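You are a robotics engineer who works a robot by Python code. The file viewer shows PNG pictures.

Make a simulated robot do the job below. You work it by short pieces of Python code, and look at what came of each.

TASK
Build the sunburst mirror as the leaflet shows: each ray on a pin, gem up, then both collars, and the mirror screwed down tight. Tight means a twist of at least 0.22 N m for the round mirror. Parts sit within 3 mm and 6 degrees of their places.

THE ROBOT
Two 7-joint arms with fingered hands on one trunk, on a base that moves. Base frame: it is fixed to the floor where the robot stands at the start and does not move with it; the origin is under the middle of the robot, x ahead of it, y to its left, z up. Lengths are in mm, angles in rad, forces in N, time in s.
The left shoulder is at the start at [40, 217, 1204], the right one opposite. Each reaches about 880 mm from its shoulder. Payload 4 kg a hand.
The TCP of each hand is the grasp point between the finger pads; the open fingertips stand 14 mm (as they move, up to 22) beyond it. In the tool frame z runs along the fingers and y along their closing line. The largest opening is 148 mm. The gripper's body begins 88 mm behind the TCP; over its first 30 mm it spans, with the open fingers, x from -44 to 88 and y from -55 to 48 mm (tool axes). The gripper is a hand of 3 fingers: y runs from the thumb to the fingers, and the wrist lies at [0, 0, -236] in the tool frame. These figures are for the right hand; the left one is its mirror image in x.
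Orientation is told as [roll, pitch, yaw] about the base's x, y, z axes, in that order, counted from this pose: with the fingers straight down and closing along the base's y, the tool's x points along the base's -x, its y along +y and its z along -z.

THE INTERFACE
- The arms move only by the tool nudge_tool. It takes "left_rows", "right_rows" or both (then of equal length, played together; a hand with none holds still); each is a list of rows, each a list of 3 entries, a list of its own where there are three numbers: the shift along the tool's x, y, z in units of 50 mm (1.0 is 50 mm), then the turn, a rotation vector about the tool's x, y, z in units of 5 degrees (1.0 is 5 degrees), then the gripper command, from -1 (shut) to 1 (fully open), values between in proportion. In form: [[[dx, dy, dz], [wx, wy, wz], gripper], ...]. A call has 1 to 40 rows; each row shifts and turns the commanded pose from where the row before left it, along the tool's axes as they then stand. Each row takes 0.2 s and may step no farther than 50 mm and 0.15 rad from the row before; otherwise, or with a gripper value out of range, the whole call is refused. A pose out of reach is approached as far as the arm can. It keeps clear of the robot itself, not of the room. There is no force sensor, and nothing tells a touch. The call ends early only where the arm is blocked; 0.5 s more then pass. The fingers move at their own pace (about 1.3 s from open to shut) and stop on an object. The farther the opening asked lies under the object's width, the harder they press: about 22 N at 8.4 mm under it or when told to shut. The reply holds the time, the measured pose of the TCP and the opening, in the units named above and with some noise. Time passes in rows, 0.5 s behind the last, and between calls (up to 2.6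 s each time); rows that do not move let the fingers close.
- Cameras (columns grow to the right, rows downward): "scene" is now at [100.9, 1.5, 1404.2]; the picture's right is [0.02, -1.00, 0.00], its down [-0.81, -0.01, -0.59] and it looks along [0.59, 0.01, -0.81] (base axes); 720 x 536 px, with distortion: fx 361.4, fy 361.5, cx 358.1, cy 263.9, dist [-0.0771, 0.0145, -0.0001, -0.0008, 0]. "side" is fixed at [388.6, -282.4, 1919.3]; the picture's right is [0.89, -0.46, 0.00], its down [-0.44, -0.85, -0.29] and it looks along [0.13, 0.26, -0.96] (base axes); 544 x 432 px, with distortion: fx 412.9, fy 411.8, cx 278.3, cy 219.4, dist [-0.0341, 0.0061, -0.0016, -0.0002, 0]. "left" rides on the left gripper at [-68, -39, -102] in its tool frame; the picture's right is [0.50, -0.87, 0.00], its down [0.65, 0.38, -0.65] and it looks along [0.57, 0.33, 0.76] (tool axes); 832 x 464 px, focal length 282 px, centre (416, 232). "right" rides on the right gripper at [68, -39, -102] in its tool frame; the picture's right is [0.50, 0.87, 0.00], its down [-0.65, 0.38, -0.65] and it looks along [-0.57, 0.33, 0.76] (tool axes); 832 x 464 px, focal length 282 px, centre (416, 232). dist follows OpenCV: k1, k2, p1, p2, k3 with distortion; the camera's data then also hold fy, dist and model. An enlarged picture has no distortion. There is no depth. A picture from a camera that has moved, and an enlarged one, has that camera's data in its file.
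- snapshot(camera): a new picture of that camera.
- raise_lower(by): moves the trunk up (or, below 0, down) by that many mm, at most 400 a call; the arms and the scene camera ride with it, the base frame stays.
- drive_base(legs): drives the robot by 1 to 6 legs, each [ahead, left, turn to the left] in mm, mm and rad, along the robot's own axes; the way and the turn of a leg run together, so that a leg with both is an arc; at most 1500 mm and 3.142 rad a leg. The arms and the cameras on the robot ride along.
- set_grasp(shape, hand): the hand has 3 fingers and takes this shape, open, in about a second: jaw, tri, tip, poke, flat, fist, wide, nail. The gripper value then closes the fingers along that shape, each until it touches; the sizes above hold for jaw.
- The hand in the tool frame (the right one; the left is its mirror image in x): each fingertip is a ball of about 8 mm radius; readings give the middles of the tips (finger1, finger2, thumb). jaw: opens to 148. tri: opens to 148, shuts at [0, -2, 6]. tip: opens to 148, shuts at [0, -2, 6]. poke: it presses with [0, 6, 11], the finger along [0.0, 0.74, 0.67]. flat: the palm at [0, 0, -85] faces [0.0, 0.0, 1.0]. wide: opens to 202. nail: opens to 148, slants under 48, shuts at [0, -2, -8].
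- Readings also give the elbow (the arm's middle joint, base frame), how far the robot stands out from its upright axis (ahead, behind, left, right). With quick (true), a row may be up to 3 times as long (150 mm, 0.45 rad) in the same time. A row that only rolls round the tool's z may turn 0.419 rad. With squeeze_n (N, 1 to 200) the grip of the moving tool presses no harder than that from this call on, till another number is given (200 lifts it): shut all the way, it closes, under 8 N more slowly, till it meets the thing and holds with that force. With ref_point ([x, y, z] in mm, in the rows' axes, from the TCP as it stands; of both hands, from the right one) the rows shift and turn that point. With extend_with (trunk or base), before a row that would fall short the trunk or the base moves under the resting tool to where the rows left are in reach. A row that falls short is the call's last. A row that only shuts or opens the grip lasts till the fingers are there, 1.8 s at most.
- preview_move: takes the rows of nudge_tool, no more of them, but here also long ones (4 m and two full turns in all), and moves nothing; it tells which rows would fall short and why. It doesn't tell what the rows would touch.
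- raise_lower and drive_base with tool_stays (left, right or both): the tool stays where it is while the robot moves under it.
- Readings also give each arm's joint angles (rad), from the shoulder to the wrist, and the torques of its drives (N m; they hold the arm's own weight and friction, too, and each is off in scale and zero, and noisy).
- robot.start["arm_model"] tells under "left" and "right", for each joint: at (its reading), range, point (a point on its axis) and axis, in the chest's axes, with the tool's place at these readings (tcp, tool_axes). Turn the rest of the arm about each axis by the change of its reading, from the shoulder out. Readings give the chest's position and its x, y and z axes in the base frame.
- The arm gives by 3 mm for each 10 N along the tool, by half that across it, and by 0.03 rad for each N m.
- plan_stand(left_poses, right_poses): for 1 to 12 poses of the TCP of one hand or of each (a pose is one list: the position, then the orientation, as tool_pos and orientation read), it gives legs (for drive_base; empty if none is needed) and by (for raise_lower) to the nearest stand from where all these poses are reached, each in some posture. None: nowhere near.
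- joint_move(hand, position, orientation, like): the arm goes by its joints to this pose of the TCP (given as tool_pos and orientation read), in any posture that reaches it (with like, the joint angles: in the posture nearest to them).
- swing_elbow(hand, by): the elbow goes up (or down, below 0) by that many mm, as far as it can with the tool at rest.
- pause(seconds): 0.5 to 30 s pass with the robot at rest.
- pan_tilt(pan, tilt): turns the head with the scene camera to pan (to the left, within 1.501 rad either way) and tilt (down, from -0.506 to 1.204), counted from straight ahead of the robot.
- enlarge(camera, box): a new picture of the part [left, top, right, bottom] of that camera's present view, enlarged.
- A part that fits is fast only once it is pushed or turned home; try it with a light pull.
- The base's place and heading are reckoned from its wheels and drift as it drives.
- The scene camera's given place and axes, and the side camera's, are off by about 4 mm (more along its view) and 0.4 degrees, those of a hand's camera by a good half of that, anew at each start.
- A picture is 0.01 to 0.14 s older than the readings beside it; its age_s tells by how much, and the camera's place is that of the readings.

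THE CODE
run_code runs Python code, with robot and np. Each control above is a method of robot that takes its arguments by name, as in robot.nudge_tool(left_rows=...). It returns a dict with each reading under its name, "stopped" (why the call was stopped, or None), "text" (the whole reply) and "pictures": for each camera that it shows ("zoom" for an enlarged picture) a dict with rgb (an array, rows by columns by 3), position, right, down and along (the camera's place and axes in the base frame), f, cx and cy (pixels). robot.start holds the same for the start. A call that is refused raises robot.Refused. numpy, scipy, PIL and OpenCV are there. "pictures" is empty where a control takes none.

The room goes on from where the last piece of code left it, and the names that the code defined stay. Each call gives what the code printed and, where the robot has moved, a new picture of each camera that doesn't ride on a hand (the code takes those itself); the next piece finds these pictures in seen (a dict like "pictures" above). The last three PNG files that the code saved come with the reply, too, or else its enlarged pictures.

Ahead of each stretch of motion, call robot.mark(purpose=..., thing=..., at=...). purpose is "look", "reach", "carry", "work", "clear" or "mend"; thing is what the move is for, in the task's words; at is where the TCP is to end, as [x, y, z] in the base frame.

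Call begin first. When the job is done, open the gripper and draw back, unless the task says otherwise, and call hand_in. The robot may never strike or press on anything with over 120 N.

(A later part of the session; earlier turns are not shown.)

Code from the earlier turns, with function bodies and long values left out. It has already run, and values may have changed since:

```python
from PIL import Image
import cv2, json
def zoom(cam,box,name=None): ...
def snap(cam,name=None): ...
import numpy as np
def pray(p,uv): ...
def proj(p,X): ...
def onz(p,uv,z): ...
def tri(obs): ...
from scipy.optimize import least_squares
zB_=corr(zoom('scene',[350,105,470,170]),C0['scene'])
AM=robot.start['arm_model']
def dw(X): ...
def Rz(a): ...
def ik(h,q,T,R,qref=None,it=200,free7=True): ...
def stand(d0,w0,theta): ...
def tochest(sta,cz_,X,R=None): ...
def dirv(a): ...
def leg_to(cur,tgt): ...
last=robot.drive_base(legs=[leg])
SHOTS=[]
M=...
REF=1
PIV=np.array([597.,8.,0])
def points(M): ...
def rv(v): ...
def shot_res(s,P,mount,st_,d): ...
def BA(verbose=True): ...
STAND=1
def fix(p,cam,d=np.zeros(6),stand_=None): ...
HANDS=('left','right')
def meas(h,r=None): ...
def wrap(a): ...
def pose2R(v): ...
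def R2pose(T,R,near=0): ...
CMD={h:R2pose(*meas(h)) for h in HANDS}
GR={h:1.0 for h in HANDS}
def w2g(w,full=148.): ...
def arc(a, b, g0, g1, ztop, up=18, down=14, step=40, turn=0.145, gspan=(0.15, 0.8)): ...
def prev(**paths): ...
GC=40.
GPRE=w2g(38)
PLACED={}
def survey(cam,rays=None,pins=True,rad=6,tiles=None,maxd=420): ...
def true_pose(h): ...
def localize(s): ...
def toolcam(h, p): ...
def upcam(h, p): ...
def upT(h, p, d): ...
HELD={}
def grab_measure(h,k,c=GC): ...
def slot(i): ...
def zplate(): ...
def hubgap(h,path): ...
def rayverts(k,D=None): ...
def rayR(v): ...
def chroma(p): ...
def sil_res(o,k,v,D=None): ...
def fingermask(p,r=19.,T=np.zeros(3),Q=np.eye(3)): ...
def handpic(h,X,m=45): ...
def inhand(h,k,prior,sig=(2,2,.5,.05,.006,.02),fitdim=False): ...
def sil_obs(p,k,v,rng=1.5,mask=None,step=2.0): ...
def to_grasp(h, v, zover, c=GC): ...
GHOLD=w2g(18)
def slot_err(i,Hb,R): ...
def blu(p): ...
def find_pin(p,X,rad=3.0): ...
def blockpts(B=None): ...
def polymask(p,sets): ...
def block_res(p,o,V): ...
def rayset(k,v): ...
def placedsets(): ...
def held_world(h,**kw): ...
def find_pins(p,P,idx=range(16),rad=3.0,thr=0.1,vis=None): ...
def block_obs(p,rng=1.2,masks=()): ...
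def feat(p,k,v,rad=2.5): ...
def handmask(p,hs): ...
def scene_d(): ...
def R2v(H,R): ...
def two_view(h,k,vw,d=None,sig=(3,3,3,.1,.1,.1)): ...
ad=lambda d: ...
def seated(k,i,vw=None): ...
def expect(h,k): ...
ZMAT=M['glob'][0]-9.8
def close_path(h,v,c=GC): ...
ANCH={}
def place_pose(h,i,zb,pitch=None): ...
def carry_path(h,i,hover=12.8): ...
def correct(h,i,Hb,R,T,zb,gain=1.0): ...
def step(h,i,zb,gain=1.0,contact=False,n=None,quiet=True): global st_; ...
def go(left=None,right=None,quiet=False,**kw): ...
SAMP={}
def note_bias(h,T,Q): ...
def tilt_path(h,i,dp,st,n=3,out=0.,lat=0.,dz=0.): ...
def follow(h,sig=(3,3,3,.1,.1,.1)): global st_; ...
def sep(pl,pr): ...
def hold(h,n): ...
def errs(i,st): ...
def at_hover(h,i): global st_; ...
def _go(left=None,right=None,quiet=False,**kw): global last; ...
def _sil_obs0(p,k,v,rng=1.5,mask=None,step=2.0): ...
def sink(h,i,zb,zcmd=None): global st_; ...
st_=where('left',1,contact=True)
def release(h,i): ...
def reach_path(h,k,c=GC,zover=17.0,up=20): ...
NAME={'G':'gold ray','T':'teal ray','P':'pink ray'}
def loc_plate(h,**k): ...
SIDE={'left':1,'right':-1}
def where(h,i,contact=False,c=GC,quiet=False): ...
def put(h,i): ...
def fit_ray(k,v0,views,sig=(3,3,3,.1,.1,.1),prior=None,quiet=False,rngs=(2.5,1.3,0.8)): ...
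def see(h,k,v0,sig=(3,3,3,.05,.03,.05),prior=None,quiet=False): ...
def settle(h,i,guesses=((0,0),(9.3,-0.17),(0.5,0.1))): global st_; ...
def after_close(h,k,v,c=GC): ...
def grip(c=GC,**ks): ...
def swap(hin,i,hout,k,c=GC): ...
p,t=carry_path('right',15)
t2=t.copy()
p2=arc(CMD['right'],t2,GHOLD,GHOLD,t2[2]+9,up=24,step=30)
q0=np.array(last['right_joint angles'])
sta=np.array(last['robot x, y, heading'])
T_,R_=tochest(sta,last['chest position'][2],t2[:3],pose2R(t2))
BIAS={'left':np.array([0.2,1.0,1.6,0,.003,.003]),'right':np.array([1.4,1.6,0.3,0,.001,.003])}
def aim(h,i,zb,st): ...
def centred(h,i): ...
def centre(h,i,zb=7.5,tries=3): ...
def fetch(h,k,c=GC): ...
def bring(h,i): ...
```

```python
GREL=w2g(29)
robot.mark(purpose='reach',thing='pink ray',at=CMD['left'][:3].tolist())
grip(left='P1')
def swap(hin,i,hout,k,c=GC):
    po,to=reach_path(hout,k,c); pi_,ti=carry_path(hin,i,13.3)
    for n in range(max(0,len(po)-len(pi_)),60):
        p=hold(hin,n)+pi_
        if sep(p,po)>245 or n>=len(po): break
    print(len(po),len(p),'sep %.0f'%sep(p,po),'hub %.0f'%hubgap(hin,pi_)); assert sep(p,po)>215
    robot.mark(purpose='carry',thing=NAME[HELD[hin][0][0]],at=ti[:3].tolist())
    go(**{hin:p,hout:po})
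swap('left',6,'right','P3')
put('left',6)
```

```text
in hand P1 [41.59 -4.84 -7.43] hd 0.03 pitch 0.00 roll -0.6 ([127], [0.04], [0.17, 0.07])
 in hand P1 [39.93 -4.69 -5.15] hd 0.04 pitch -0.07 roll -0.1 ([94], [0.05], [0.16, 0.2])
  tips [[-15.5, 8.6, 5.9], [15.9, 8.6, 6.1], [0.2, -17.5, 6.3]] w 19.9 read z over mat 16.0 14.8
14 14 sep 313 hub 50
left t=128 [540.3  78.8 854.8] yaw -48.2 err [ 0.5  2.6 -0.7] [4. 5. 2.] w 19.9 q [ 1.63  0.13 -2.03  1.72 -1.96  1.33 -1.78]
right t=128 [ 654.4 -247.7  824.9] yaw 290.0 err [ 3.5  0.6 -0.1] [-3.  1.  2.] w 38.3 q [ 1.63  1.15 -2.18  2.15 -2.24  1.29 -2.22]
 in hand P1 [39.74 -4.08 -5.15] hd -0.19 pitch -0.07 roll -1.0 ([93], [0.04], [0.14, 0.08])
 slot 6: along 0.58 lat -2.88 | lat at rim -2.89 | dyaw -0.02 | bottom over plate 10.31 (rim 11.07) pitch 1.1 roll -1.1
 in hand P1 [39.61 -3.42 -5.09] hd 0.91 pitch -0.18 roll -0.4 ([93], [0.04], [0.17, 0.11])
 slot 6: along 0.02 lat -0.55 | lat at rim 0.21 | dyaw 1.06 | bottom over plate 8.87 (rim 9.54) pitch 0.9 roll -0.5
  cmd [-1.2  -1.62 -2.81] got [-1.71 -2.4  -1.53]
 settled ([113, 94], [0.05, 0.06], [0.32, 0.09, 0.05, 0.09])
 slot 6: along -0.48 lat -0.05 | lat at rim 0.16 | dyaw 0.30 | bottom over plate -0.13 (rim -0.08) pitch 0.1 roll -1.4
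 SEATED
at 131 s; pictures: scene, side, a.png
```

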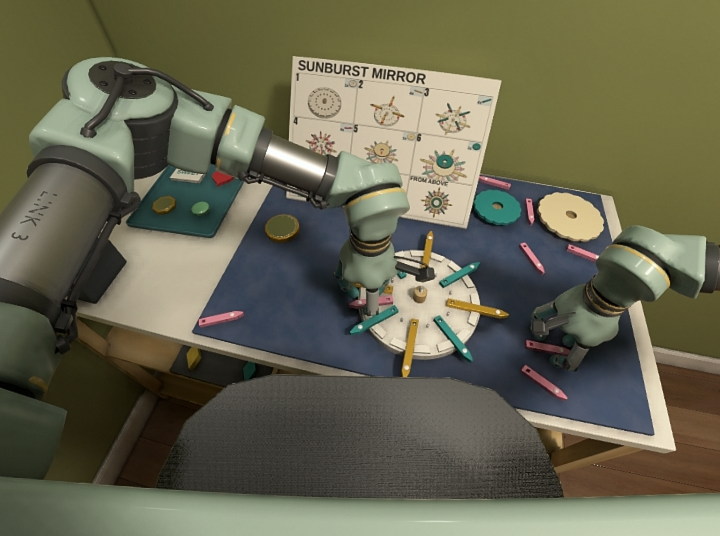

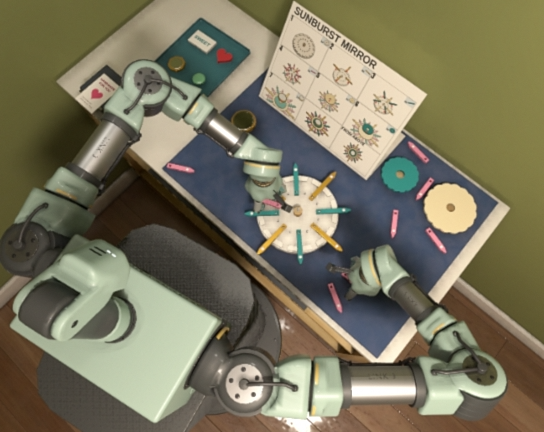

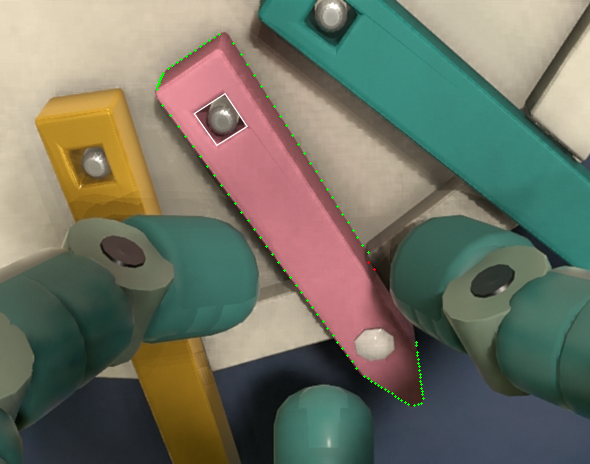

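```python
def carry_path(h,i,hover=13.3):
    t=place_pose(h,i,zplate()+hover)-BIAS[h]; t[2]+=1.4 if h=='left' else 0.5; g=GR[h]
    p=arc(CMD[h],t,g,g,t[2]+9,up=24,step=30)
    if hubgap(h,p)<40: p=arc(CMD[h],t,g,g,t[2]+40,up=30,step=30)
    return p,t
robot.mark(purpose='reach',thing='pink ray',at=CMD['right'][:3].tolist())
grip(right='P3')
swap('right',14,'left','P2')
put('right',14)
```

```text
in hand P3 [-40.92  -5.92  -7.34] hd 0.24 pitch -0.02 roll 0.5 ([126], [0.03], [0.14])
 in hand P3 [-40.24  -2.91  -5.66] hd -0.89 pitch 0.21 roll 0.5 ([95], [0.04], [0.26])
  tips [[15.5, 8.6, 4.9], [-13.9, 9.4, 4.4], [0.1, -17.9, 6.6]] w 20.6 read z over mat 16.5 15.9
31 31 sep 341 hub 51
left t=140 [373.5 272.4 826.9] yaw 138.7 err [-0.5 -0.5  3.2] [-1.  4.  5.] w 35.1 q [ 1.28  0.91 -1.69  2.08 -2.39  1.62  1.01]
right t=140 [670.  -74.  857.8] yaw 312.8 err [-0.1  0.5 -0. ] [ 6. -1.  2.] w 20.9 q [ 1.65  0.68 -2.06  1.87 -2.04  1.35 -2.5 ]
 in hand P3 [-39.98  -2.83  -5.7 ] hd -1.52 pitch 0.28 roll 3.3 ([95], [0.07], [0.03])
 slot 14: along 0.49 lat -1.45 | lat at rim -1.76 | dyaw -0.44 | bottom over plate 13.30 (rim 14.31) pitch 1.4 roll 3.4
 in hand P3 [-40.    -2.85  -5.82] hd -1.52 pitch 0.46 roll 3.4 ([95], [0.04], [0.04])
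 slot 14: along -0.16 lat 1.84 | lat at rim 1.52 | dyaw -0.45 | bottom over plate 8.63 (rim 9.76) pitch 1.6 roll 3.5
  cmd [ 0.78  1.19 -5.8 ] got [ 2.01  2.67 -4.56]
 in hand P3 [-40.01  -2.84  -5.85] hd -1.55 pitch 0.50 roll 3.7 ([95], [0.05], [0.01])
 slot 14: along -0.44 lat 0.68 | lat at rim 0.67 | dyaw -0.01 | bottom over plate 7.23 (rim 8.41) pitch 1.6 roll 3.8
  cmd [-0.53 -0.52 -1.2 ] got [-0.86 -0.35 -1.35]
 settled ([115, 86], [0.07, 0.07], [0.14, 0.01])
 slot 14: along -0.17 lat -0.28 | lat at rim -0.30 | dyaw -0.03 | bottom over plate -0.36 (rim -0.05) pitch 0.4 roll 1.1
 SEATED
at 143 s; pictures: scene, side, a.png
```

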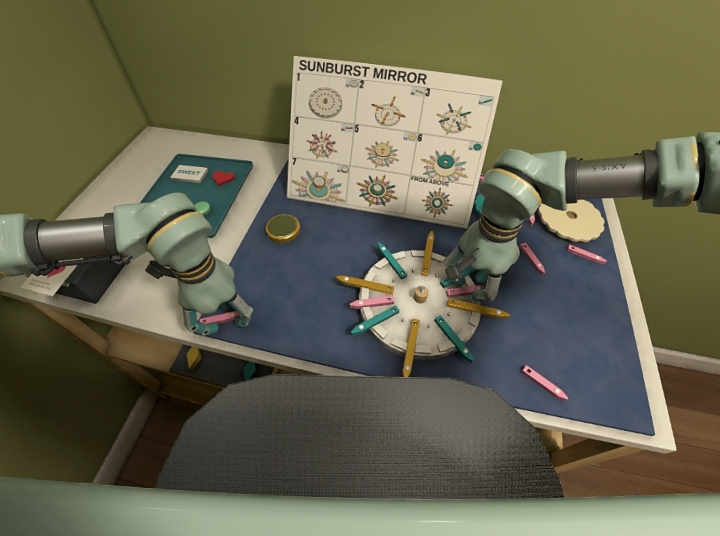

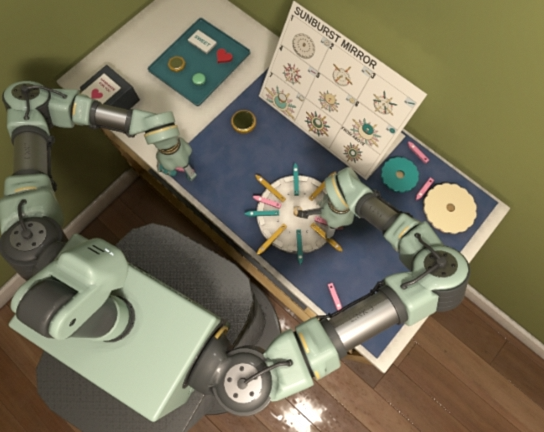

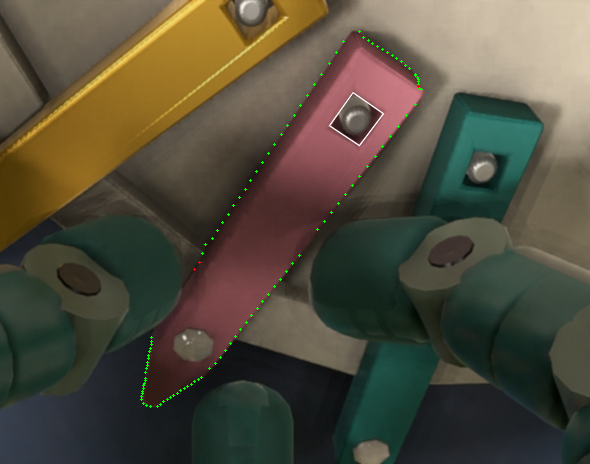

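```python
robot.mark(purpose='reach',thing='pink ray',at=CMD['left'][:3].tolist())
grip(left='P2')
swap('left',8,'right','P4')
put('left',8)
```

```text
in hand P2 [40.32 -4.9  -7.98] hd 0.11 pitch 0.08 roll -0.3 ([127], [0.03], [0.11])
 in hand P2 [40.8  -4.76 -5.13] hd -0.53 pitch -0.02 roll -1.9 ([92], [0.04], [0.26])
  tips [[-13.9, 7.6, 5.2], [14.4, 9.0, 4.5], [0.1, -18.8, 6.4]] w 19.5 read z over mat 16.2 14.5
15 23 sep 283 hub 51
left t=150 [503.    9.1 855.9] yaw -2.6 err [ 0.8  0.3 -1. ] [ 5. -0.  2.] w 19.5 q [ 1.56  0.07 -1.94  1.87 -2.1   1.45 -0.78]
right t=150 [ 581.6 -261.5  826.4] yaw 261.7 err [0.5 1.9 1.4] [ 6. -3.  2.] w 37.3 q [ 1.5   1.22 -2.11  2.4  -2.47  1.42 -1.55]
 in hand P2 [40.92 -4.36 -5.03] hd 0.37 pitch -0.19 roll -1.5 ([93], [0.06], [0.46, 0.12])
 loc d [ 1.   0.4  0.1 -2.7 -1.2  0.4] feat 5 bad {'G1sh': np.float64(3.1), 'T1sh': np.float64(2.4), 'pin10': np.float64(5.7)} blocks 62 med 0.11
 slot 8: along -0.07 lat 0.17 | lat at rim 0.93 | dyaw 1.06 | bottom over plate 11.95 (rim 12.46) pitch 0.7 roll -1.3
 in hand P2 [40.85 -4.69 -4.41] hd 0.01 pitch -1.09 roll -2.7 ([91], [0.04], [0.26, 0.07])
 slot 8: along -0.74 lat -1.05 | lat at rim -1.25 | dyaw -0.28 | bottom over plate 8.17 (rim 8.11) pitch -0.1 roll -2.4
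  cmd [ 0.05  0.77 -4.45] got [ 0.79  2.03 -4.35]
 in hand P2 [40.86 -4.69 -4.44] hd 0.01 pitch -1.06 roll -2.6 ([91], [0.05], [0.24, 0.06])
 slot 8: along -0.58 lat 0.41 | lat at rim 0.19 | dyaw -0.31 | bottom over plate 7.74 (rim 7.68) pitch -0.1 roll -2.5
  cmd [-0.58 -0.63 -1.2 ] got [-0.26 -1.44 -0.42]
 settled ([113, 67], [0.07, 0.09], [0.15, 0.04, 0.31])
 slot 8: along -0.25 lat -0.22 | lat at rim -0.46 | dyaw -0.34 | bottom over plate 0.53 (rim 0.01) pitch -0.7 roll -1.9
 SEATED
at 152 s; pictures: scene, side, a.png
```

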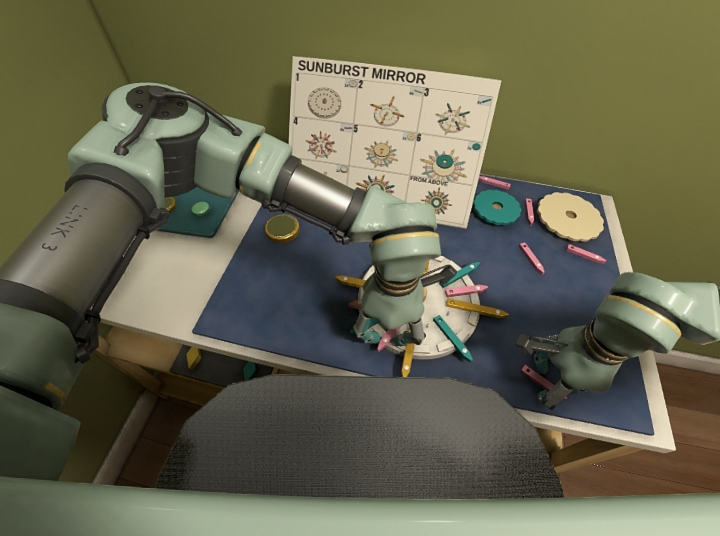

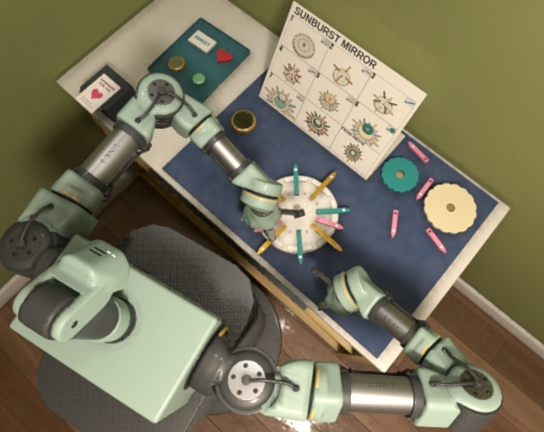

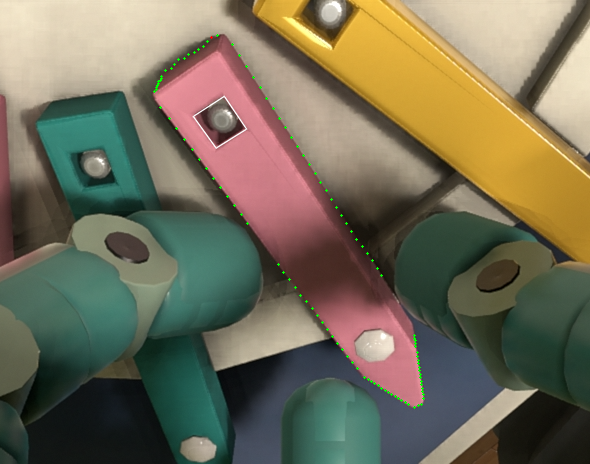

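```python
robot.mark(purpose='reach',thing='pink ray',at=CMD['right'][:3].tolist())
grip(right='P4')
park=np.r_[350,255,985,CMD['left'][3]+0.45,0,0]
po=arc(CMD['left'],park,GR['left'],GPRE,park[2],up=25,step=38)
po=[(v if i<3 else np.r_[v[:2],CMD['left'][2]+25+(park[2]-CMD['left'][2]-25)*np.linalg.norm(v[:2]-CMD['left'][:2])/np.linalg.norm(park[:2]-CMD['left'][:2]),v[3:]],g) for i,(v,g) in enumerate(po)]
pi_,ti=carry_path('right',12); p=hold('right',3)+pi_; print(len(po),len(p),sep(p,po))
robot.mark(purpose='carry',thing='pink ray',at=ti[:3].tolist())
go(left=po,right=p)
put('right',12)
```

```text
in hand P4 [-41.05  -3.83  -7.64] hd -0.26 pitch -0.24 roll 0.1 ([126], [0.04], [0.16])
 in hand P4 [-39.68  -3.31  -5.55] hd -0.32 pitch -0.02 roll 0.1 ([92], [0.05], [0.11])
  tips [[14.0, 8.6, 4.6], [-15.2, 8.2, 6.8], [-0.3, -17.1, 5.2]] w 19.5 read z over mat 16.1 15.8
22 14 283.0712608058316
left t=160 [349.8 255.6 987.7] yaw 22.3 err [-0.2  0.6  2.7] [ 0.  0. -1.] w 35.9 q [ 1.94  0.95 -1.98  2.3  -1.96  1.61 -0.93]
right t=160 [ 600.2 -100.2  858.7] yaw 267.0 err [1.4 1.3 1. ] [1. 2. 2.] w 20.0 q [ 1.54  0.74 -1.95  2.14 -2.24  1.5  -1.52]
 in hand P4 [-39.7  -3.5  -5.6] hd -0.47 pitch 0.08 roll 2.7 ([93], [0.04], [0.44])
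 slot 12: along 0.77 lat -0.16 | lat at rim -0.22 | dyaw -0.08 | bottom over plate 14.59 (rim 15.35) pitch 1.1 roll 2.7
 in hand P4 [-39.74  -3.37  -5.97] hd -0.65 pitch 0.59 roll 2.6 ([93], [0.04], [0.38])
 slot 12: along -0.87 lat -0.23 | lat at rim -0.47 | dyaw -0.33 | bottom over plate 7.01 (rim 8.18) pitch 1.6 roll 2.5
  cmd [ 0.3   0.54 -7.09] got [-0.1   1.72 -7.18]
 settled ([112, 98], [0.03, 0.09], [0.13, 0.37])
 slot 12: along -0.30 lat 0.04 | lat at rim -0.02 | dyaw -0.09 | bottom over plate -0.39 (rim -0.21) pitch 0.3 roll -0.1
 SEATED
at 162 s; pictures: scene, side, a.png
```

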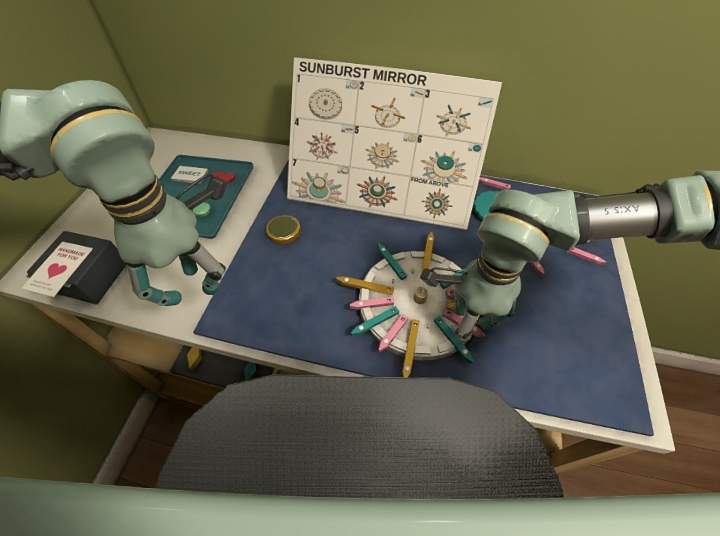

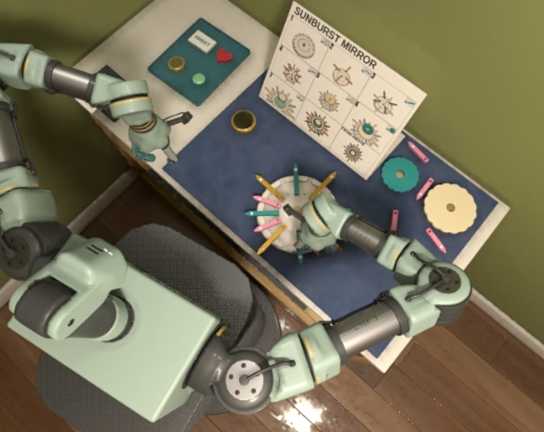

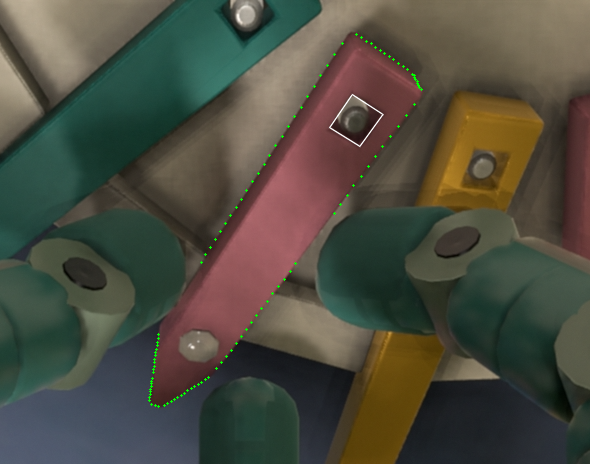

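```python
pA=zoom('scene',[115,225,245,322],'a.png'); pB=zoom('left',[200,110,630,350],'b.png')
pC=zoom('scene',[470,175,610,280],'c.png'); print(last['left_fingertips'])
```

```text
[[-22.6, 13.1, 5.9], [22.9, 12.7, 6.4], [-0.2, -25.7, 6.4]]
at 162 s; pictures: a.png, b.png, c.png
```

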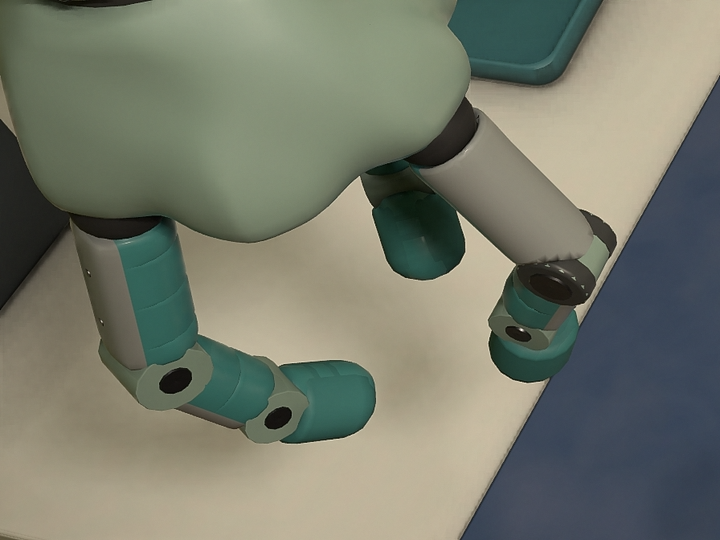

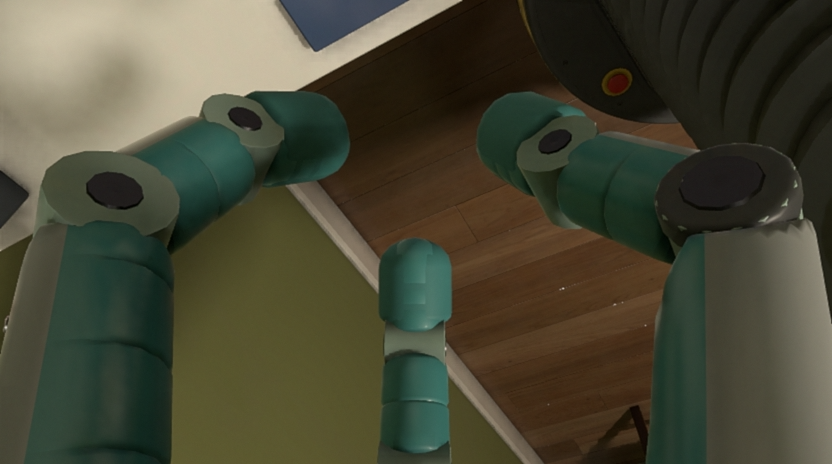

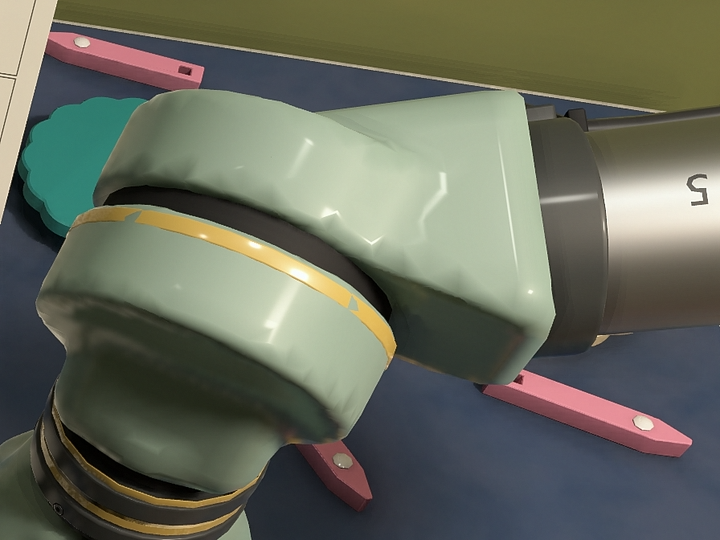

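```python
T,Q=upT('left',snap('left'),np.zeros(6)); u=upcam('left',pB); s_=fix(pA,'scene')
def onplane(o,d,az,offs):
    e=np.r_[dirv(az),0]; n=np.r_[dirv(az+np.pi/2),0]; sg=np.sign(n@o); t=(sg*offs-n@o)/(n@d); X=o+t*d; return round(X@e,1),round(X[2],1)
for nm,a1,a2 in (('DIP',(245,119),(278,418)),('PIP',(113,190),(175,381))):
    for of in (9,10,11,12):
        print(nm,of,onplane(u['position'],pray(u,a1)[0],np.pi/6,of),onplane(Q.T@(s_['position']-T),Q.T@pray(s_,a2)[0],5*np.pi/6,of))
st0=M['stand'][0]; Q0=rv(np.array([0,0,st0[2]/1000])); to1=lambda X: Q0@(np.array(X,float)-PIV)+PIV+[st0[0],st0[1],0]
cT,_=tri([(fix(zoom('side',[370,130,490,260]),'side'),(170.5,147.5)),(fix(zB_ and {**zB_,**{k:robot.start['pictures']['scene'][k] for k in ('position','right','down','along')}},'scene',stand_=0),(145.5,315))])
cC,_=tri([(fix(zoom('side',[370,130,490,260]),'side'),(339.5,259)),(fix({**zB_,**{k:robot.start['pictures']['scene'][k] for k in ('position','right','down','along')}},'scene',stand_=0),(471,226))])
print(cT,cC)
# table frame at this stand
zt_=fix(zoom('side',[280,170,544,432]),'side'); cA=onz(zt_,(252,333),806)[0]; cB=onz(zt_,(459,64),806)[0]; th=np.radians(21.0)+st0[2]/1000; n_=dirv(th);u_=dirv(th+np.pi/2);O_=cA[:2]
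print(dw([cT,cC,cB]),np.degrees(np.arctan2(*(cB-cA)[[1,0]])),np.degrees(th),dw(last['robot x, y, heading']))
for k in ('P5','P6','P7','P8'): print(k,dw(M['ray'][k]),np.degrees(M['ray'][k][2]-th))
def tableview(p,d,w,z,s,step=20):
    ds=np.arange(d[1],d[0],-1/s);ws=np.arange(w[1],w[0],-1/s);W,D=np.meshgrid(ws,ds)
    X=O_+D.reshape(-1,1)*n_+W.reshape(-1,1)*u_; uv=proj(p,np.c_[X,np.full(len(X),z)]).astype(np.float32)
    im=cv2.remap(p['rgb'],uv[:,0].reshape(D.shape),uv[:,1].reshape(D.shape),cv2.INTER_CUBIC)
    for a in range(d[0],d[1],step):
        cv2.putText(im,str(a),(2,int((d[1]-a)*s)+4),0,0.4,(255,255,0),1)
        for b in range(w[0],w[1],step): cv2.circle(im,(int(round((w[1]-b)*s)),int(round((d[1]-a)*s))),1,(255,0,0),-1)
    for b in range(w[0],w[1],step): cv2.putText(im,str(b),(int((w[1]-b)*s)-12,12),0,0.4,(255,255,0),1)
    return im
Image.fromarray(tableview(fix(zoom('side',[345,105,505,265]),'side'),(280,640),(20,420),812,2.4)).save('a.png')
```

```text
DIP 9 (np.float64(42.0), np.float64(10.6)) (np.float64(43.5), np.float64(8.5))
DIP 10 (np.float64(41.9), np.float64(12.1)) (np.float64(43.5), np.float64(9.7))
DIP 11 (np.float64(41.9), np.float64(13.6)) (np.float64(43.5), np.float64(10.9))
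DIP 12 (np.float64(41.8), np.float64(15.2)) (np.float64(43.5), np.float64(12.0))
PIP 9 (np.float64(53.6), np.float64(41.4)) (np.float64(54.8), np.float64(40.0))
PIP 10 (np.float64(53.4), np.float64(42.4)) (np.float64(54.8), np.float64(41.1))
PIP 11 (np.float64(53.1), np.float64(43.5)) (np.float64(54.8), np.float64(42.2))
PIP 12 (np.float64(52.9), np.float64(44.5)) (np.float64(54.8), np.float64(43.3))
[917.19 -37.31 830.32] [ 986.94 -189.36  830.43]
[[456.24 298.28]
 [468.84 131.47]
 [592.62  -1.82]] 20.14573987595958 20.3213131791485 [[-289.24  454.4 ]]
P5 [[379.41 134.33]] -106.22359222991831
P6 [[358.84 237.74]] -149.36027846544678
P7 [[503.68 220.35]] -178.0797361811149
P8 [[551.14 272.29]] 80.30905592973363
at 162 s; pictures: a.png
```

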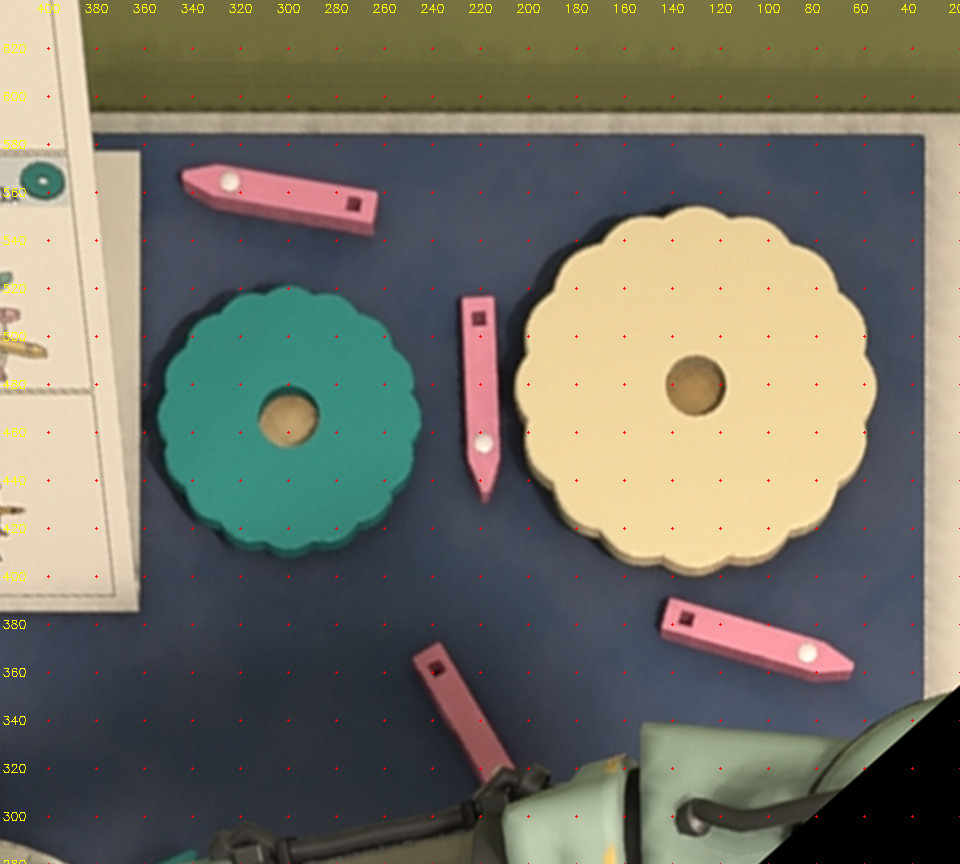

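```python
def finger_pts(r):
    sl=np.radians(np.interp(r,[8,26,82],[58,45,0])); a=np.array([r+2.5,-4.5]); b=a+20.5*np.array([np.sin(sl),np.cos(sl)])
    c=np.array([np.interp(r,[8,26,82],[48,54,75]),42.]); out=[]
    for az in (np.pi/6,5*np.pi/6,-np.pi/2):
        for t in np.linspace(0,1,8): out.append(np.r_[(a+(b-a)*t)[0]*dirv(az),(a+(b-a)*t)[1]])
        for t in np.linspace(.2,1,5): out.append(np.r_[(b+(c-b)*t)[0]*dirv(az),(b+(c-b)*t)[1]])
    return np.array(out)
COL={'teal':(cT[:2].copy(),54.),'cream':(cC[:2].copy(),74.)}
def clear_col(T,Q,r):
    X=T+finger_pts(r)@Q.T; o={}
    for n,(c,R_) in COL.items():
        dr=np.maximum(np.linalg.norm(X[:,:2]-c,axis=1)-R_,0); dz=np.maximum(np.abs(X[:,2]-(ZMAT+17.7))-4,0); o[n]=round(float(np.hypot(dr,dz).min()-10.5),1)
    return o
H,a=M['ray']['P5'][:2],M['ray']['P5'][2]
for hd in (0,np.pi):
  for c in (40,42,44):
    for r,yo in ((27,-4.75),(24,-4.75),(24,-6.5)):
        y=a-hd; T=np.r_[H+c*dirv(a)-Rz(y)[:2,1]*yo,ZMAT+15]; print(round(hd),c,r,yo,clear_col(T,Rz(y),r))
H,a=M['ray']['P6'][:2],M['ray']['P6'][2]; print('P6',clear_col(np.r_[H+40*dirv(a)+Rz(a)[:2,1]*4.75,ZMAT+15],Rz(a),27))
Image.fromarray(np.zeros((8,8,3),np.uint8)).save('a.png')
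```

```text
0 40 27 -4.75 {'teal': 112.5, 'cream': -10.5}
0 40 24 -4.75 {'teal': 113.4, 'cream': -10.5}
0 40 24 -6.5 {'teal': 113.4, 'cream': -10.5}
0 42 27 -4.75 {'teal': 114.4, 'cream': -10.5}
0 42 24 -4.75 {'teal': 115.3, 'cream': -10.5}
0 42 24 -6.5 {'teal': 115.3, 'cream': -10.5}
0 44 27 -4.75 {'teal': 116.4, 'cream': -10.5}
0 44 24 -4.75 {'teal': 117.2, 'cream': -10.5}
0 44 24 -6.5 {'teal': 117.2, 'cream': -10.5}
3 40 27 -4.75 {'teal': 122.0, 'cream': -4.9}
3 40 24 -4.75 {'teal': 122.9, 'cream': -3.9}
3 40 24 -6.5 {'teal': 123.4, 'cream': -2.9}
3 42 27 -4.75 {'teal': 123.9, 'cream': -3.6}
3 42 24 -4.75 {'teal': 124.7, 'cream': -2.5}
3 42 24 -6.5 {'teal': 125.3, 'cream': -1.5}
3 44 27 -4.75 {'teal': 125.7, 'cream': -2.1}
3 44 24 -4.75 {'teal': 126.5, 'cream': -1.0}
3 44 24 -6.5 {'teal': 127.1, 'cream': 0.0}
P6 {'teal': 54.8, 'cream': 42.9}
at 162 s; pictures: a.png
```

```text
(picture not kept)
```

```python
fetch('right','P6'); bring('right',10); put('right',10)
```

```text
right t=165 [ 824.5 -162.8  825.8] yaw 231.1 err [0.5 0.8 0.8] [2. 1. 3.] w 36.5 q [ 1.45  0.82 -1.86  1.33 -1.96  1.4  -1.78]
 in hand P6 [-40.71  -4.71  -7.73] hd -0.17 pitch 0.15 roll 0.3 ([127], [0.03], [0.29])
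 in hand P6 [-39.56  -3.61  -5.56] hd -0.59 pitch -0.03 roll -0.0 ([92], [0.05], [0.32])
  tips [[16.5, 10.1, 6.7], [-14.7, 8.6, 6.2], [0.2, -18.0, 5.8]] w 19.5 read z over mat 15.4 16.4
right t=170 [528.8 -71.2 858.8] yaw 222.6 err [-0.8 -0.2  1.1] [ 8. -4. -1.] w 19.9 q [ 1.43  0.6  -1.83  2.25 -2.37  1.67 -0.56]
 in hand P6 [-39.35  -3.45  -5.64] hd -0.33 pitch 0.13 roll 2.2 ([93], [0.07], [0.14])
 slot 10: along 2.66 lat -0.27 | lat at rim 0.17 | dyaw 0.62 | bottom over plate 15.50 (rim 16.39) pitch 1.2 roll 2.5
 in hand P6 [-39.34  -3.6   -6.14] hd -0.14 pitch 0.86 roll 2.5 ([93], [0.05], [0.06])
 slot 10: along -0.38 lat 0.73 | lat at rim 0.97 | dyaw 0.34 | bottom over plate 7.47 (rim 9.04) pitch 2.2 roll 2.6
  cmd [ 1.41  1.25 -8.  ] got [ 2.96  1.53 -7.39]
 in hand P6 [-38.99  -3.69  -5.67] hd -0.00 pitch 0.18 roll 2.6 ([92], [0.04], [0.09])
 slot 10: along -0.46 lat 0.81 | lat at rim 0.87 | dyaw 0.08 | bottom over plate 6.65 (rim 7.77) pitch 1.6 roll 2.8
  cmd [-0.32  0.43 -0.87] got [ 0.13  0.28 -1.26]
 in hand P6 [-38.87  -3.62  -5.7 ] hd -0.08 pitch 0.22 roll 2.6 ([92], [0.04], [0.1])
 slot 10: along -0.47 lat 0.87 | lat at rim 0.82 | dyaw -0.06 | bottom over plate 6.69 (rim 7.83) pitch 1.6 roll 2.7
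  cmd [-0.4   0.21 -0.05] got [0.08 0.13 0.05]
 settled ([108, 75], [0.08, 0.12], [0.12])
 slot 10: along 0.37 lat 0.79 | lat at rim 0.66 | dyaw -0.19 | bottom over plate -0.12 (rim 0.21) pitch 0.5 roll -0.5
 SEATED
at 173 s; pictures: scene, side, a.png
```

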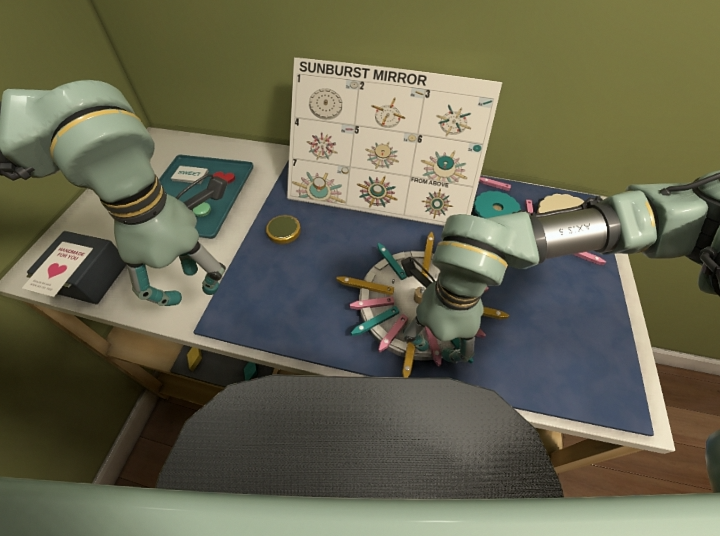

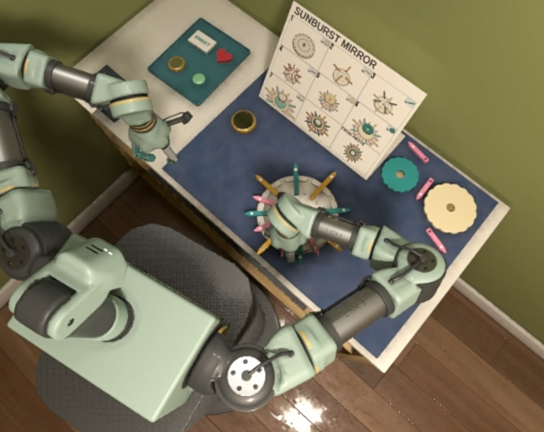

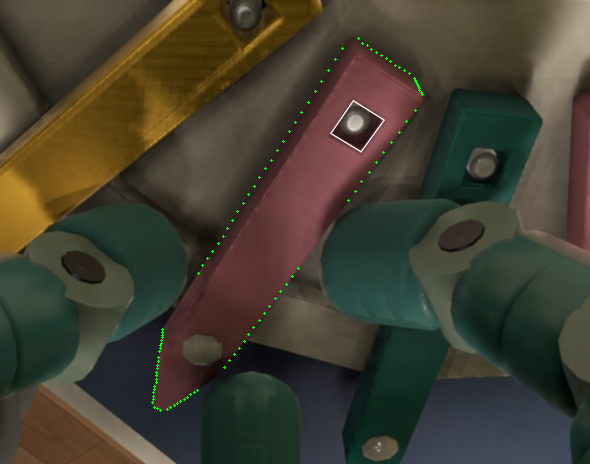

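```python
RD=45.; AL=np.radians(17); GDR=w2g(2*(RD-8))
def finger_pose(X,phi,near,al=AL,az=5*np.pi/6,r=RD):
    # TCP pose that puts the lowest point of the finger at azimuth az on X; phi is the finger's side in the map
    y=near+wrap(phi-az-near); w=al*dirv(phi+np.pi/2); Q=rv(np.r_[w,0])@Rz(y)
    low=Q@np.r_[r*dirv(az),-6]+np.r_[2.5*dirv(phi),-9.0]
    return np.r_[np.array(X)-low,y,w]
def W(d,w): return O_+d*n_+w*u_
t=finger_pose(np.r_[W(365,150),ZMAT+70],th+np.pi,1.0)-BIAS['right']; print(t,CMD['right'])
p=arc(CMD['right'],t,GR['right'],GDR,t[2],up=30,step=38)
print(len(p),min(np.linalg.norm(v[:2]-M['glob'][2:4]) for v,g in p))
robot.mark(purpose='reach',thing='pink ray',at=t[:3].tolist())
go(right=p); print(last['right_fingertips'])
cur=np.array(last['robot x, y, heading']); sta=stand(-278,325,62); leg=leg_to(cur,sta); print(sta,leg)
```

```text
[ 922.78 -194.44  905.93    0.88    0.1    -0.28] [530.28 -69.11 848.78   3.86  -0.01   0.01]
26 87.76132032229582
right t=180 [ 925.2 -191.7  907.2] yaw 50.5 err [2.4 2.7 1.3] [ 2. -0.  4.] w 73.6 q [ 1.22  0.91 -1.19  1.28 -2.44  1.6   1.12]
[[38.5, 21.7, 5.9], [-39.5, 22.5, 5.8], [0.0, -45.2, 5.4]]
[ 219.37 -267.24    1.44] [-71.43921927026472, -113.4166770441021, 0.866777959541542]
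at 180 s; pictures: scene, side
```

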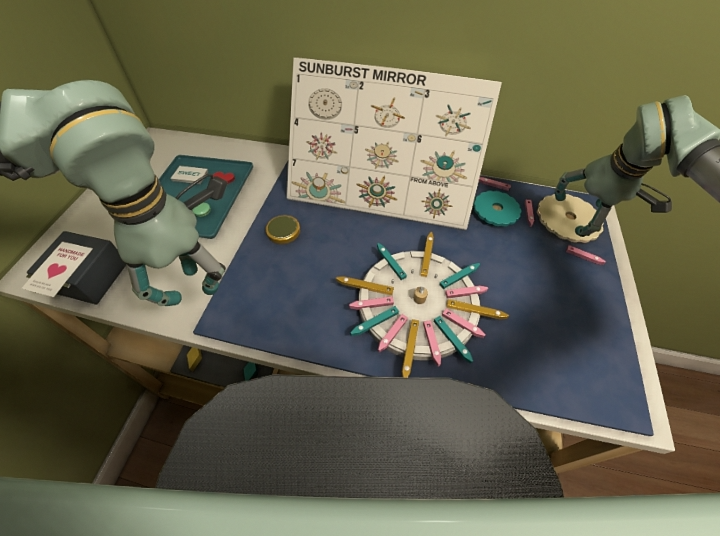

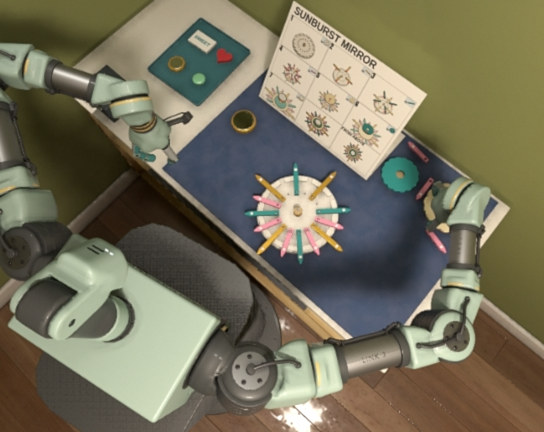

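```python
FREEPINS=set([0,2,4])
for c in ('scene','side','right'):
    s=survey(c,rad=4); print(c,len(s['names']) if s else 0)
P=BA(); ZMAT=M['glob'][0]-9.8
for i,k in sorted(PLACED.items()):
    xy,a=slot(i); e=M['ray'][k][:2]-xy; print(i,k,round(e@dirv(a),2),round(e@dirv(a+np.pi/2),2),round(np.degrees(wrap(M['ray'][k][2]-a)),2),end=' | ')
robot.mark(purpose='reach',thing='pink ray',at=CMD['right'][:3].tolist())
last=robot.drive_base(legs=[leg],tool_stays='right'); print(last['text'])
```

```text
scene 31
side 31
right 1
rms 0.34 max 2.1
scene [-0.29  2.1   3.12  5.3   1.49 -3.54] +- [0.67 1.05 1.35 0.85 1.1  1.23]
side [ 2.26 -1.93  0.37  3.11 -0.52  4.96] +- [1.28 1.67 1.6  1.35 1.09 1.46]
left [ 1.37  0.24 -2.42 -1.6  -2.81  4.21] +- [0.37 1.09 1.27 1.4  1.6  1.56]
right [-2.12  0.13  1.42 -1.42 -1.47 -2.64] +- [0.47 1.12 1.25 1.75 1.69 1.72]
stand {0: array([  4.44,  -6.55, -11.8 ]), 1: array([0., 0., 0.])} glob [818.16   0.91 602.59  -0.51  -0.06 836.76 863.85] -3.42 +- [1.62 0.05 0.32 0.3  0.   1.62 1.63]
1 G3s 0.56 0.05 0.45 | 3 T2s -0.41 0.26 -0.49 | 5 G1s -0.5 -0.49 0.11 | 6 P1s -0.52 0.17 0.27 | 7 T1s -0.05 -0.12 -0.05 | 8 P2s -0.17 -0.22 -0.24 | 9 G2s -0.55 -0.05 0.15 | 10 P6s 0.28 0.56 0.18 | 11 T3s -0.3 -0.08 0.31 | 12 P4s -0.23 -0.13 0.14 | 13 G4s 0.03 0.28 -0.68 | 14 P3s -0.11 -0.37 0.09 | 15 T4s -0.13 -0.02 0.43 | clock: 187.3
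left_tool_pos: [38.1, 136.9, 987.8]
left_orientation: [0.002, 0.001, 1.236]
left_width: 35.9
left_shape: jaw
left_fingertips: [[-22.6, 13.1, 5.9], [22.9, 12.7, 6.4], [-0.2, -25.7, 6.4]]
left_joint angles: [1.932, 0.942, -1.984, 2.286, -1.967, 1.607, -0.935]
left_joint torques: [11.04, -2.05, 8.25, -1.11, -0.04, 0.09, -0.05]
left_elbow: [-231.3, 74.0, 1285.6]
right_tool_pos: [924.2, -205.9, 907.5]
right_orientation: [-0.152, -0.252, 0.886]
right_width: 73.6
right_shape: jaw
right_fingertips: [[38.5, 21.7, 5.9], [-39.5, 22.5, 5.8], [0.0, -45.2, 5.4]]
right_joint angles: [0.909, 2.059, -1.573, 1.908, -2.018, 0.876, 1.92]
right_joint torques: [-1.72, 11.49, 6.04, -1.67, -0.07, -0.18, 0.05]
right_elbow: [753.3, -428.7, 1299.5]
trunk travel left (down, up): [-382.0, 124.0]
robot x, y, heading: [217.2, -272.4, 1.414]
stands out: [459.0, 276.0, 567.0, 745.0]
chest position: [221.6, -267.3, 1210.2]
chest axes: [[0.1567, 0.9876, -0.0022], [-0.9876, 0.1567, 0.0009], [0.0013, 0.002, 1.0]]
head pan, tilt: [0.017, 0.935]
at 187 s; pictures: scene, side, 1663_zoom.png, 1664_zoom.png, 1665_zoom.png
```

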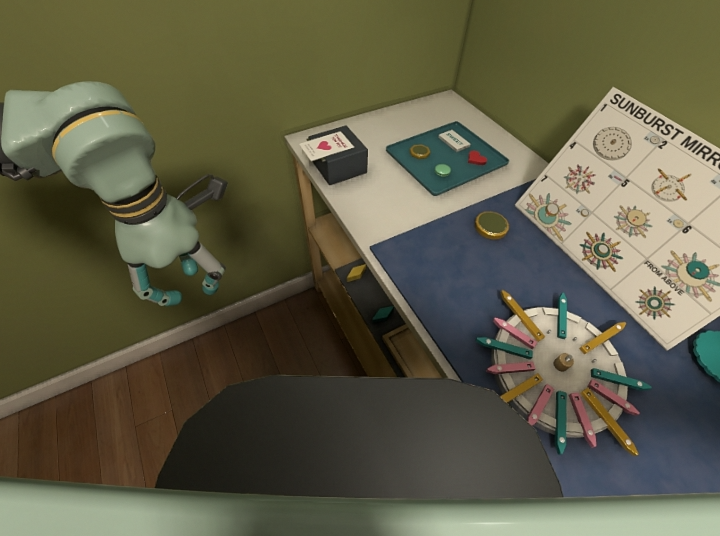

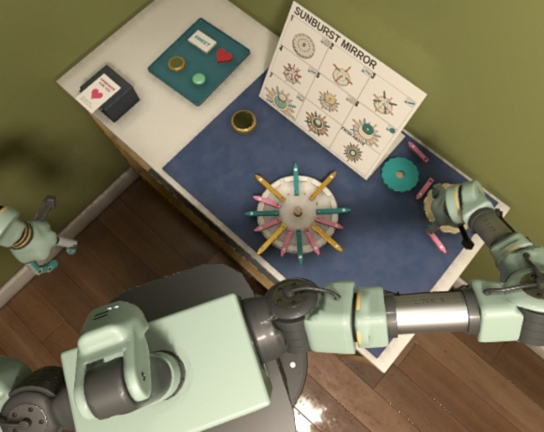

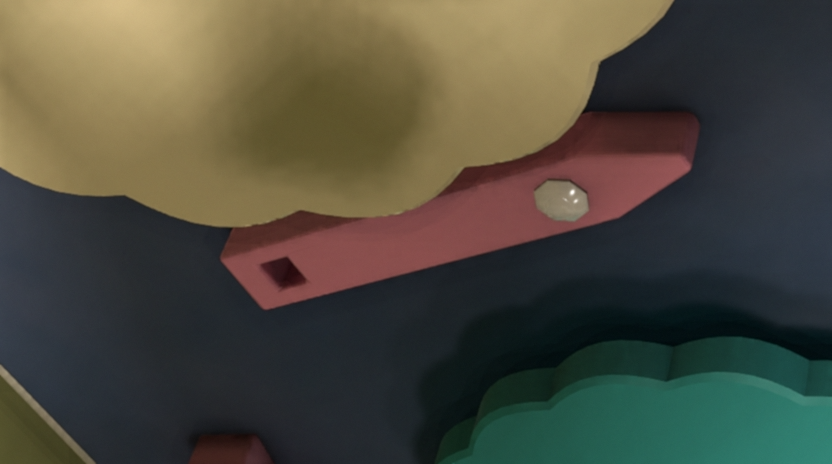

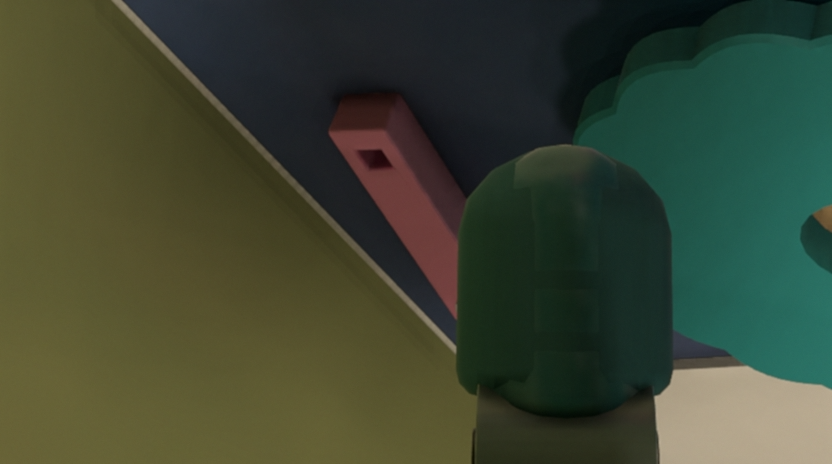

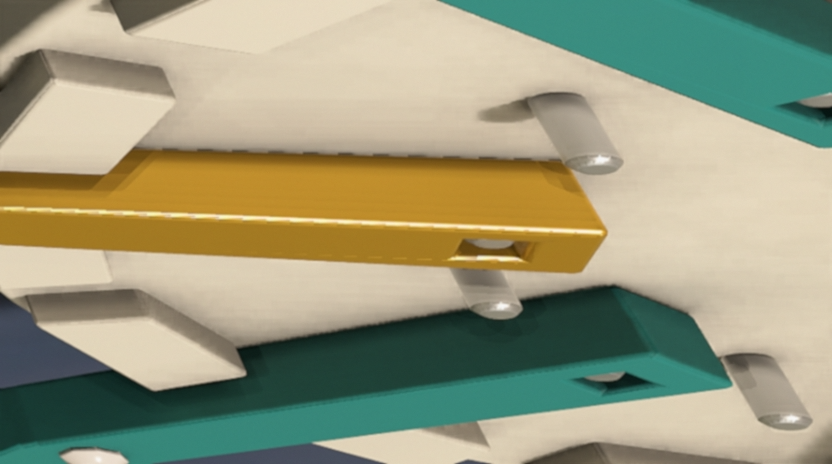

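```python
def rebase(new):
    # after a drive: find the stand's transform, then express the whole map in its frame
    global STAND,REF,O_,th,n_,u_,cT,cC,P,ZMAT
    M['stand'][new]=np.zeros(3); STAND=new
    for it,rad in enumerate((13,5)):
        s=survey('scene',rad=rad,pins=False); Pm=points(M)
        r=least_squares(lambda x:np.r_[shot_res(s,Pm,M['mount']['scene'],x,np.zeros(6))/(6 if it==0 else 1),x/[50,50,60]],M['stand'][new],loss='cauchy'); M['stand'][new]=r.x
        print(len(s['names']),r.x,np.median(np.abs(r.fun)))
        if it==0: SHOTS.pop()
    x=M['stand'][new].copy(); Qi=rv(np.array([0,0,-x[2]/1000]))[:2,:2]; inv=lambda p: Qi@(np.array(p[:2])-PIV[:2]-x[:2])+PIV[:2]
    M['glob']=M['glob'].copy(); M['glob'][2:4]=inv(M['glob'][2:4]); M['glob'][4]-=x[2]/1000
    for k,r in M['ray'].items(): M['ray'][k]=np.r_[inv(r),r[2]-x[2]/1000]
    for k,s_ in M['stand'].items(): M['stand'][k]=np.r_[Qi@(s_[:2]-x[:2]),s_[2]-x[2]]
    O_=inv(O_); th-=x[2]/1000; n_=dirv(th); u_=dirv(th+np.pi/2); cT=np.r_[inv(cT),cT[2]]; cC=np.r_[inv(cC),cC[2]]
    COL.update(teal=(cT[:2].copy(),54.),cream=(cC[:2].copy(),74.)); REF=new
def resync(h):
    a=R2pose(*meas(h),near=CMD[h][3]); b=true_pose(h); b[3]=a[3]+wrap(b[3]-a[3]); CMD[h]=(a+b)/2-BIAS[h]
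rebase(2)
s=survey('right',rad=5); print(s and s['names']); s=survey('side',rad=4)
P=BA(); ZMAT=M['glob'][0]-9.8
for s in SHOTS[-3:]: print(s['cam'],s['d'])
for h in HANDS: resync(h)
print(CMD,dw(last['robot x, y, heading']))
_=snap('right','a.png')
```

```text
24 [-3.35  4.65  9.08] 0.05286718786250182
24 [-3.35  4.67  9.1 ] 0.20249413614181858
['T4sg', 'T4sh', 'pin0']
rms 0.39 max 2.8
scene [-0.38  2.17  3.22  5.56  1.66 -3.12] +- [0.61 1.03 1.31 0.8  1.   1.11]
side [ 2.02 -1.55  0.61  3.43 -0.31  5.32] +- [1.24 1.59 1.55 1.27 1.06 1.39]
left [ 1.39  0.21 -2.45 -1.6  -3.03  4.44] +- [0.37 1.06 1.25 1.4  1.56 1.52]
right [-2.14  0.07  1.5  -1.85 -1.4  -2.2 ] +- [0.46 1.09 1.22 1.69 1.57 1.59]
stand {0: array([  7.71, -11.1 , -21.57]), 1: array([ 3.35, -4.55, -9.77]), 2: array([0., 0., 0.])} glob [818.18   0.91 605.84  -5.11  -0.07 836.76 863.84] -4.0 +- [1.58 0.05 0.73 0.86 0.   1.58 1.59]
scene [-0.02  0.04 -0.05  0.68  0.16  0.37]
right [-0.02  0.04  0.09 -1.26  0.56  0.82]
side [ 0.  0. -0. -0.  0.  0.]
{'left': array([ 38.65, 135.32, 985.51,   1.24,  -0.  ,  -0.  ]), 'right': array([ 922.61, -207.98,  906.68,    0.87,    0.1 ,   -0.28])} [[-282.14  322.34]]
at 187 s; pictures: a.png
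```

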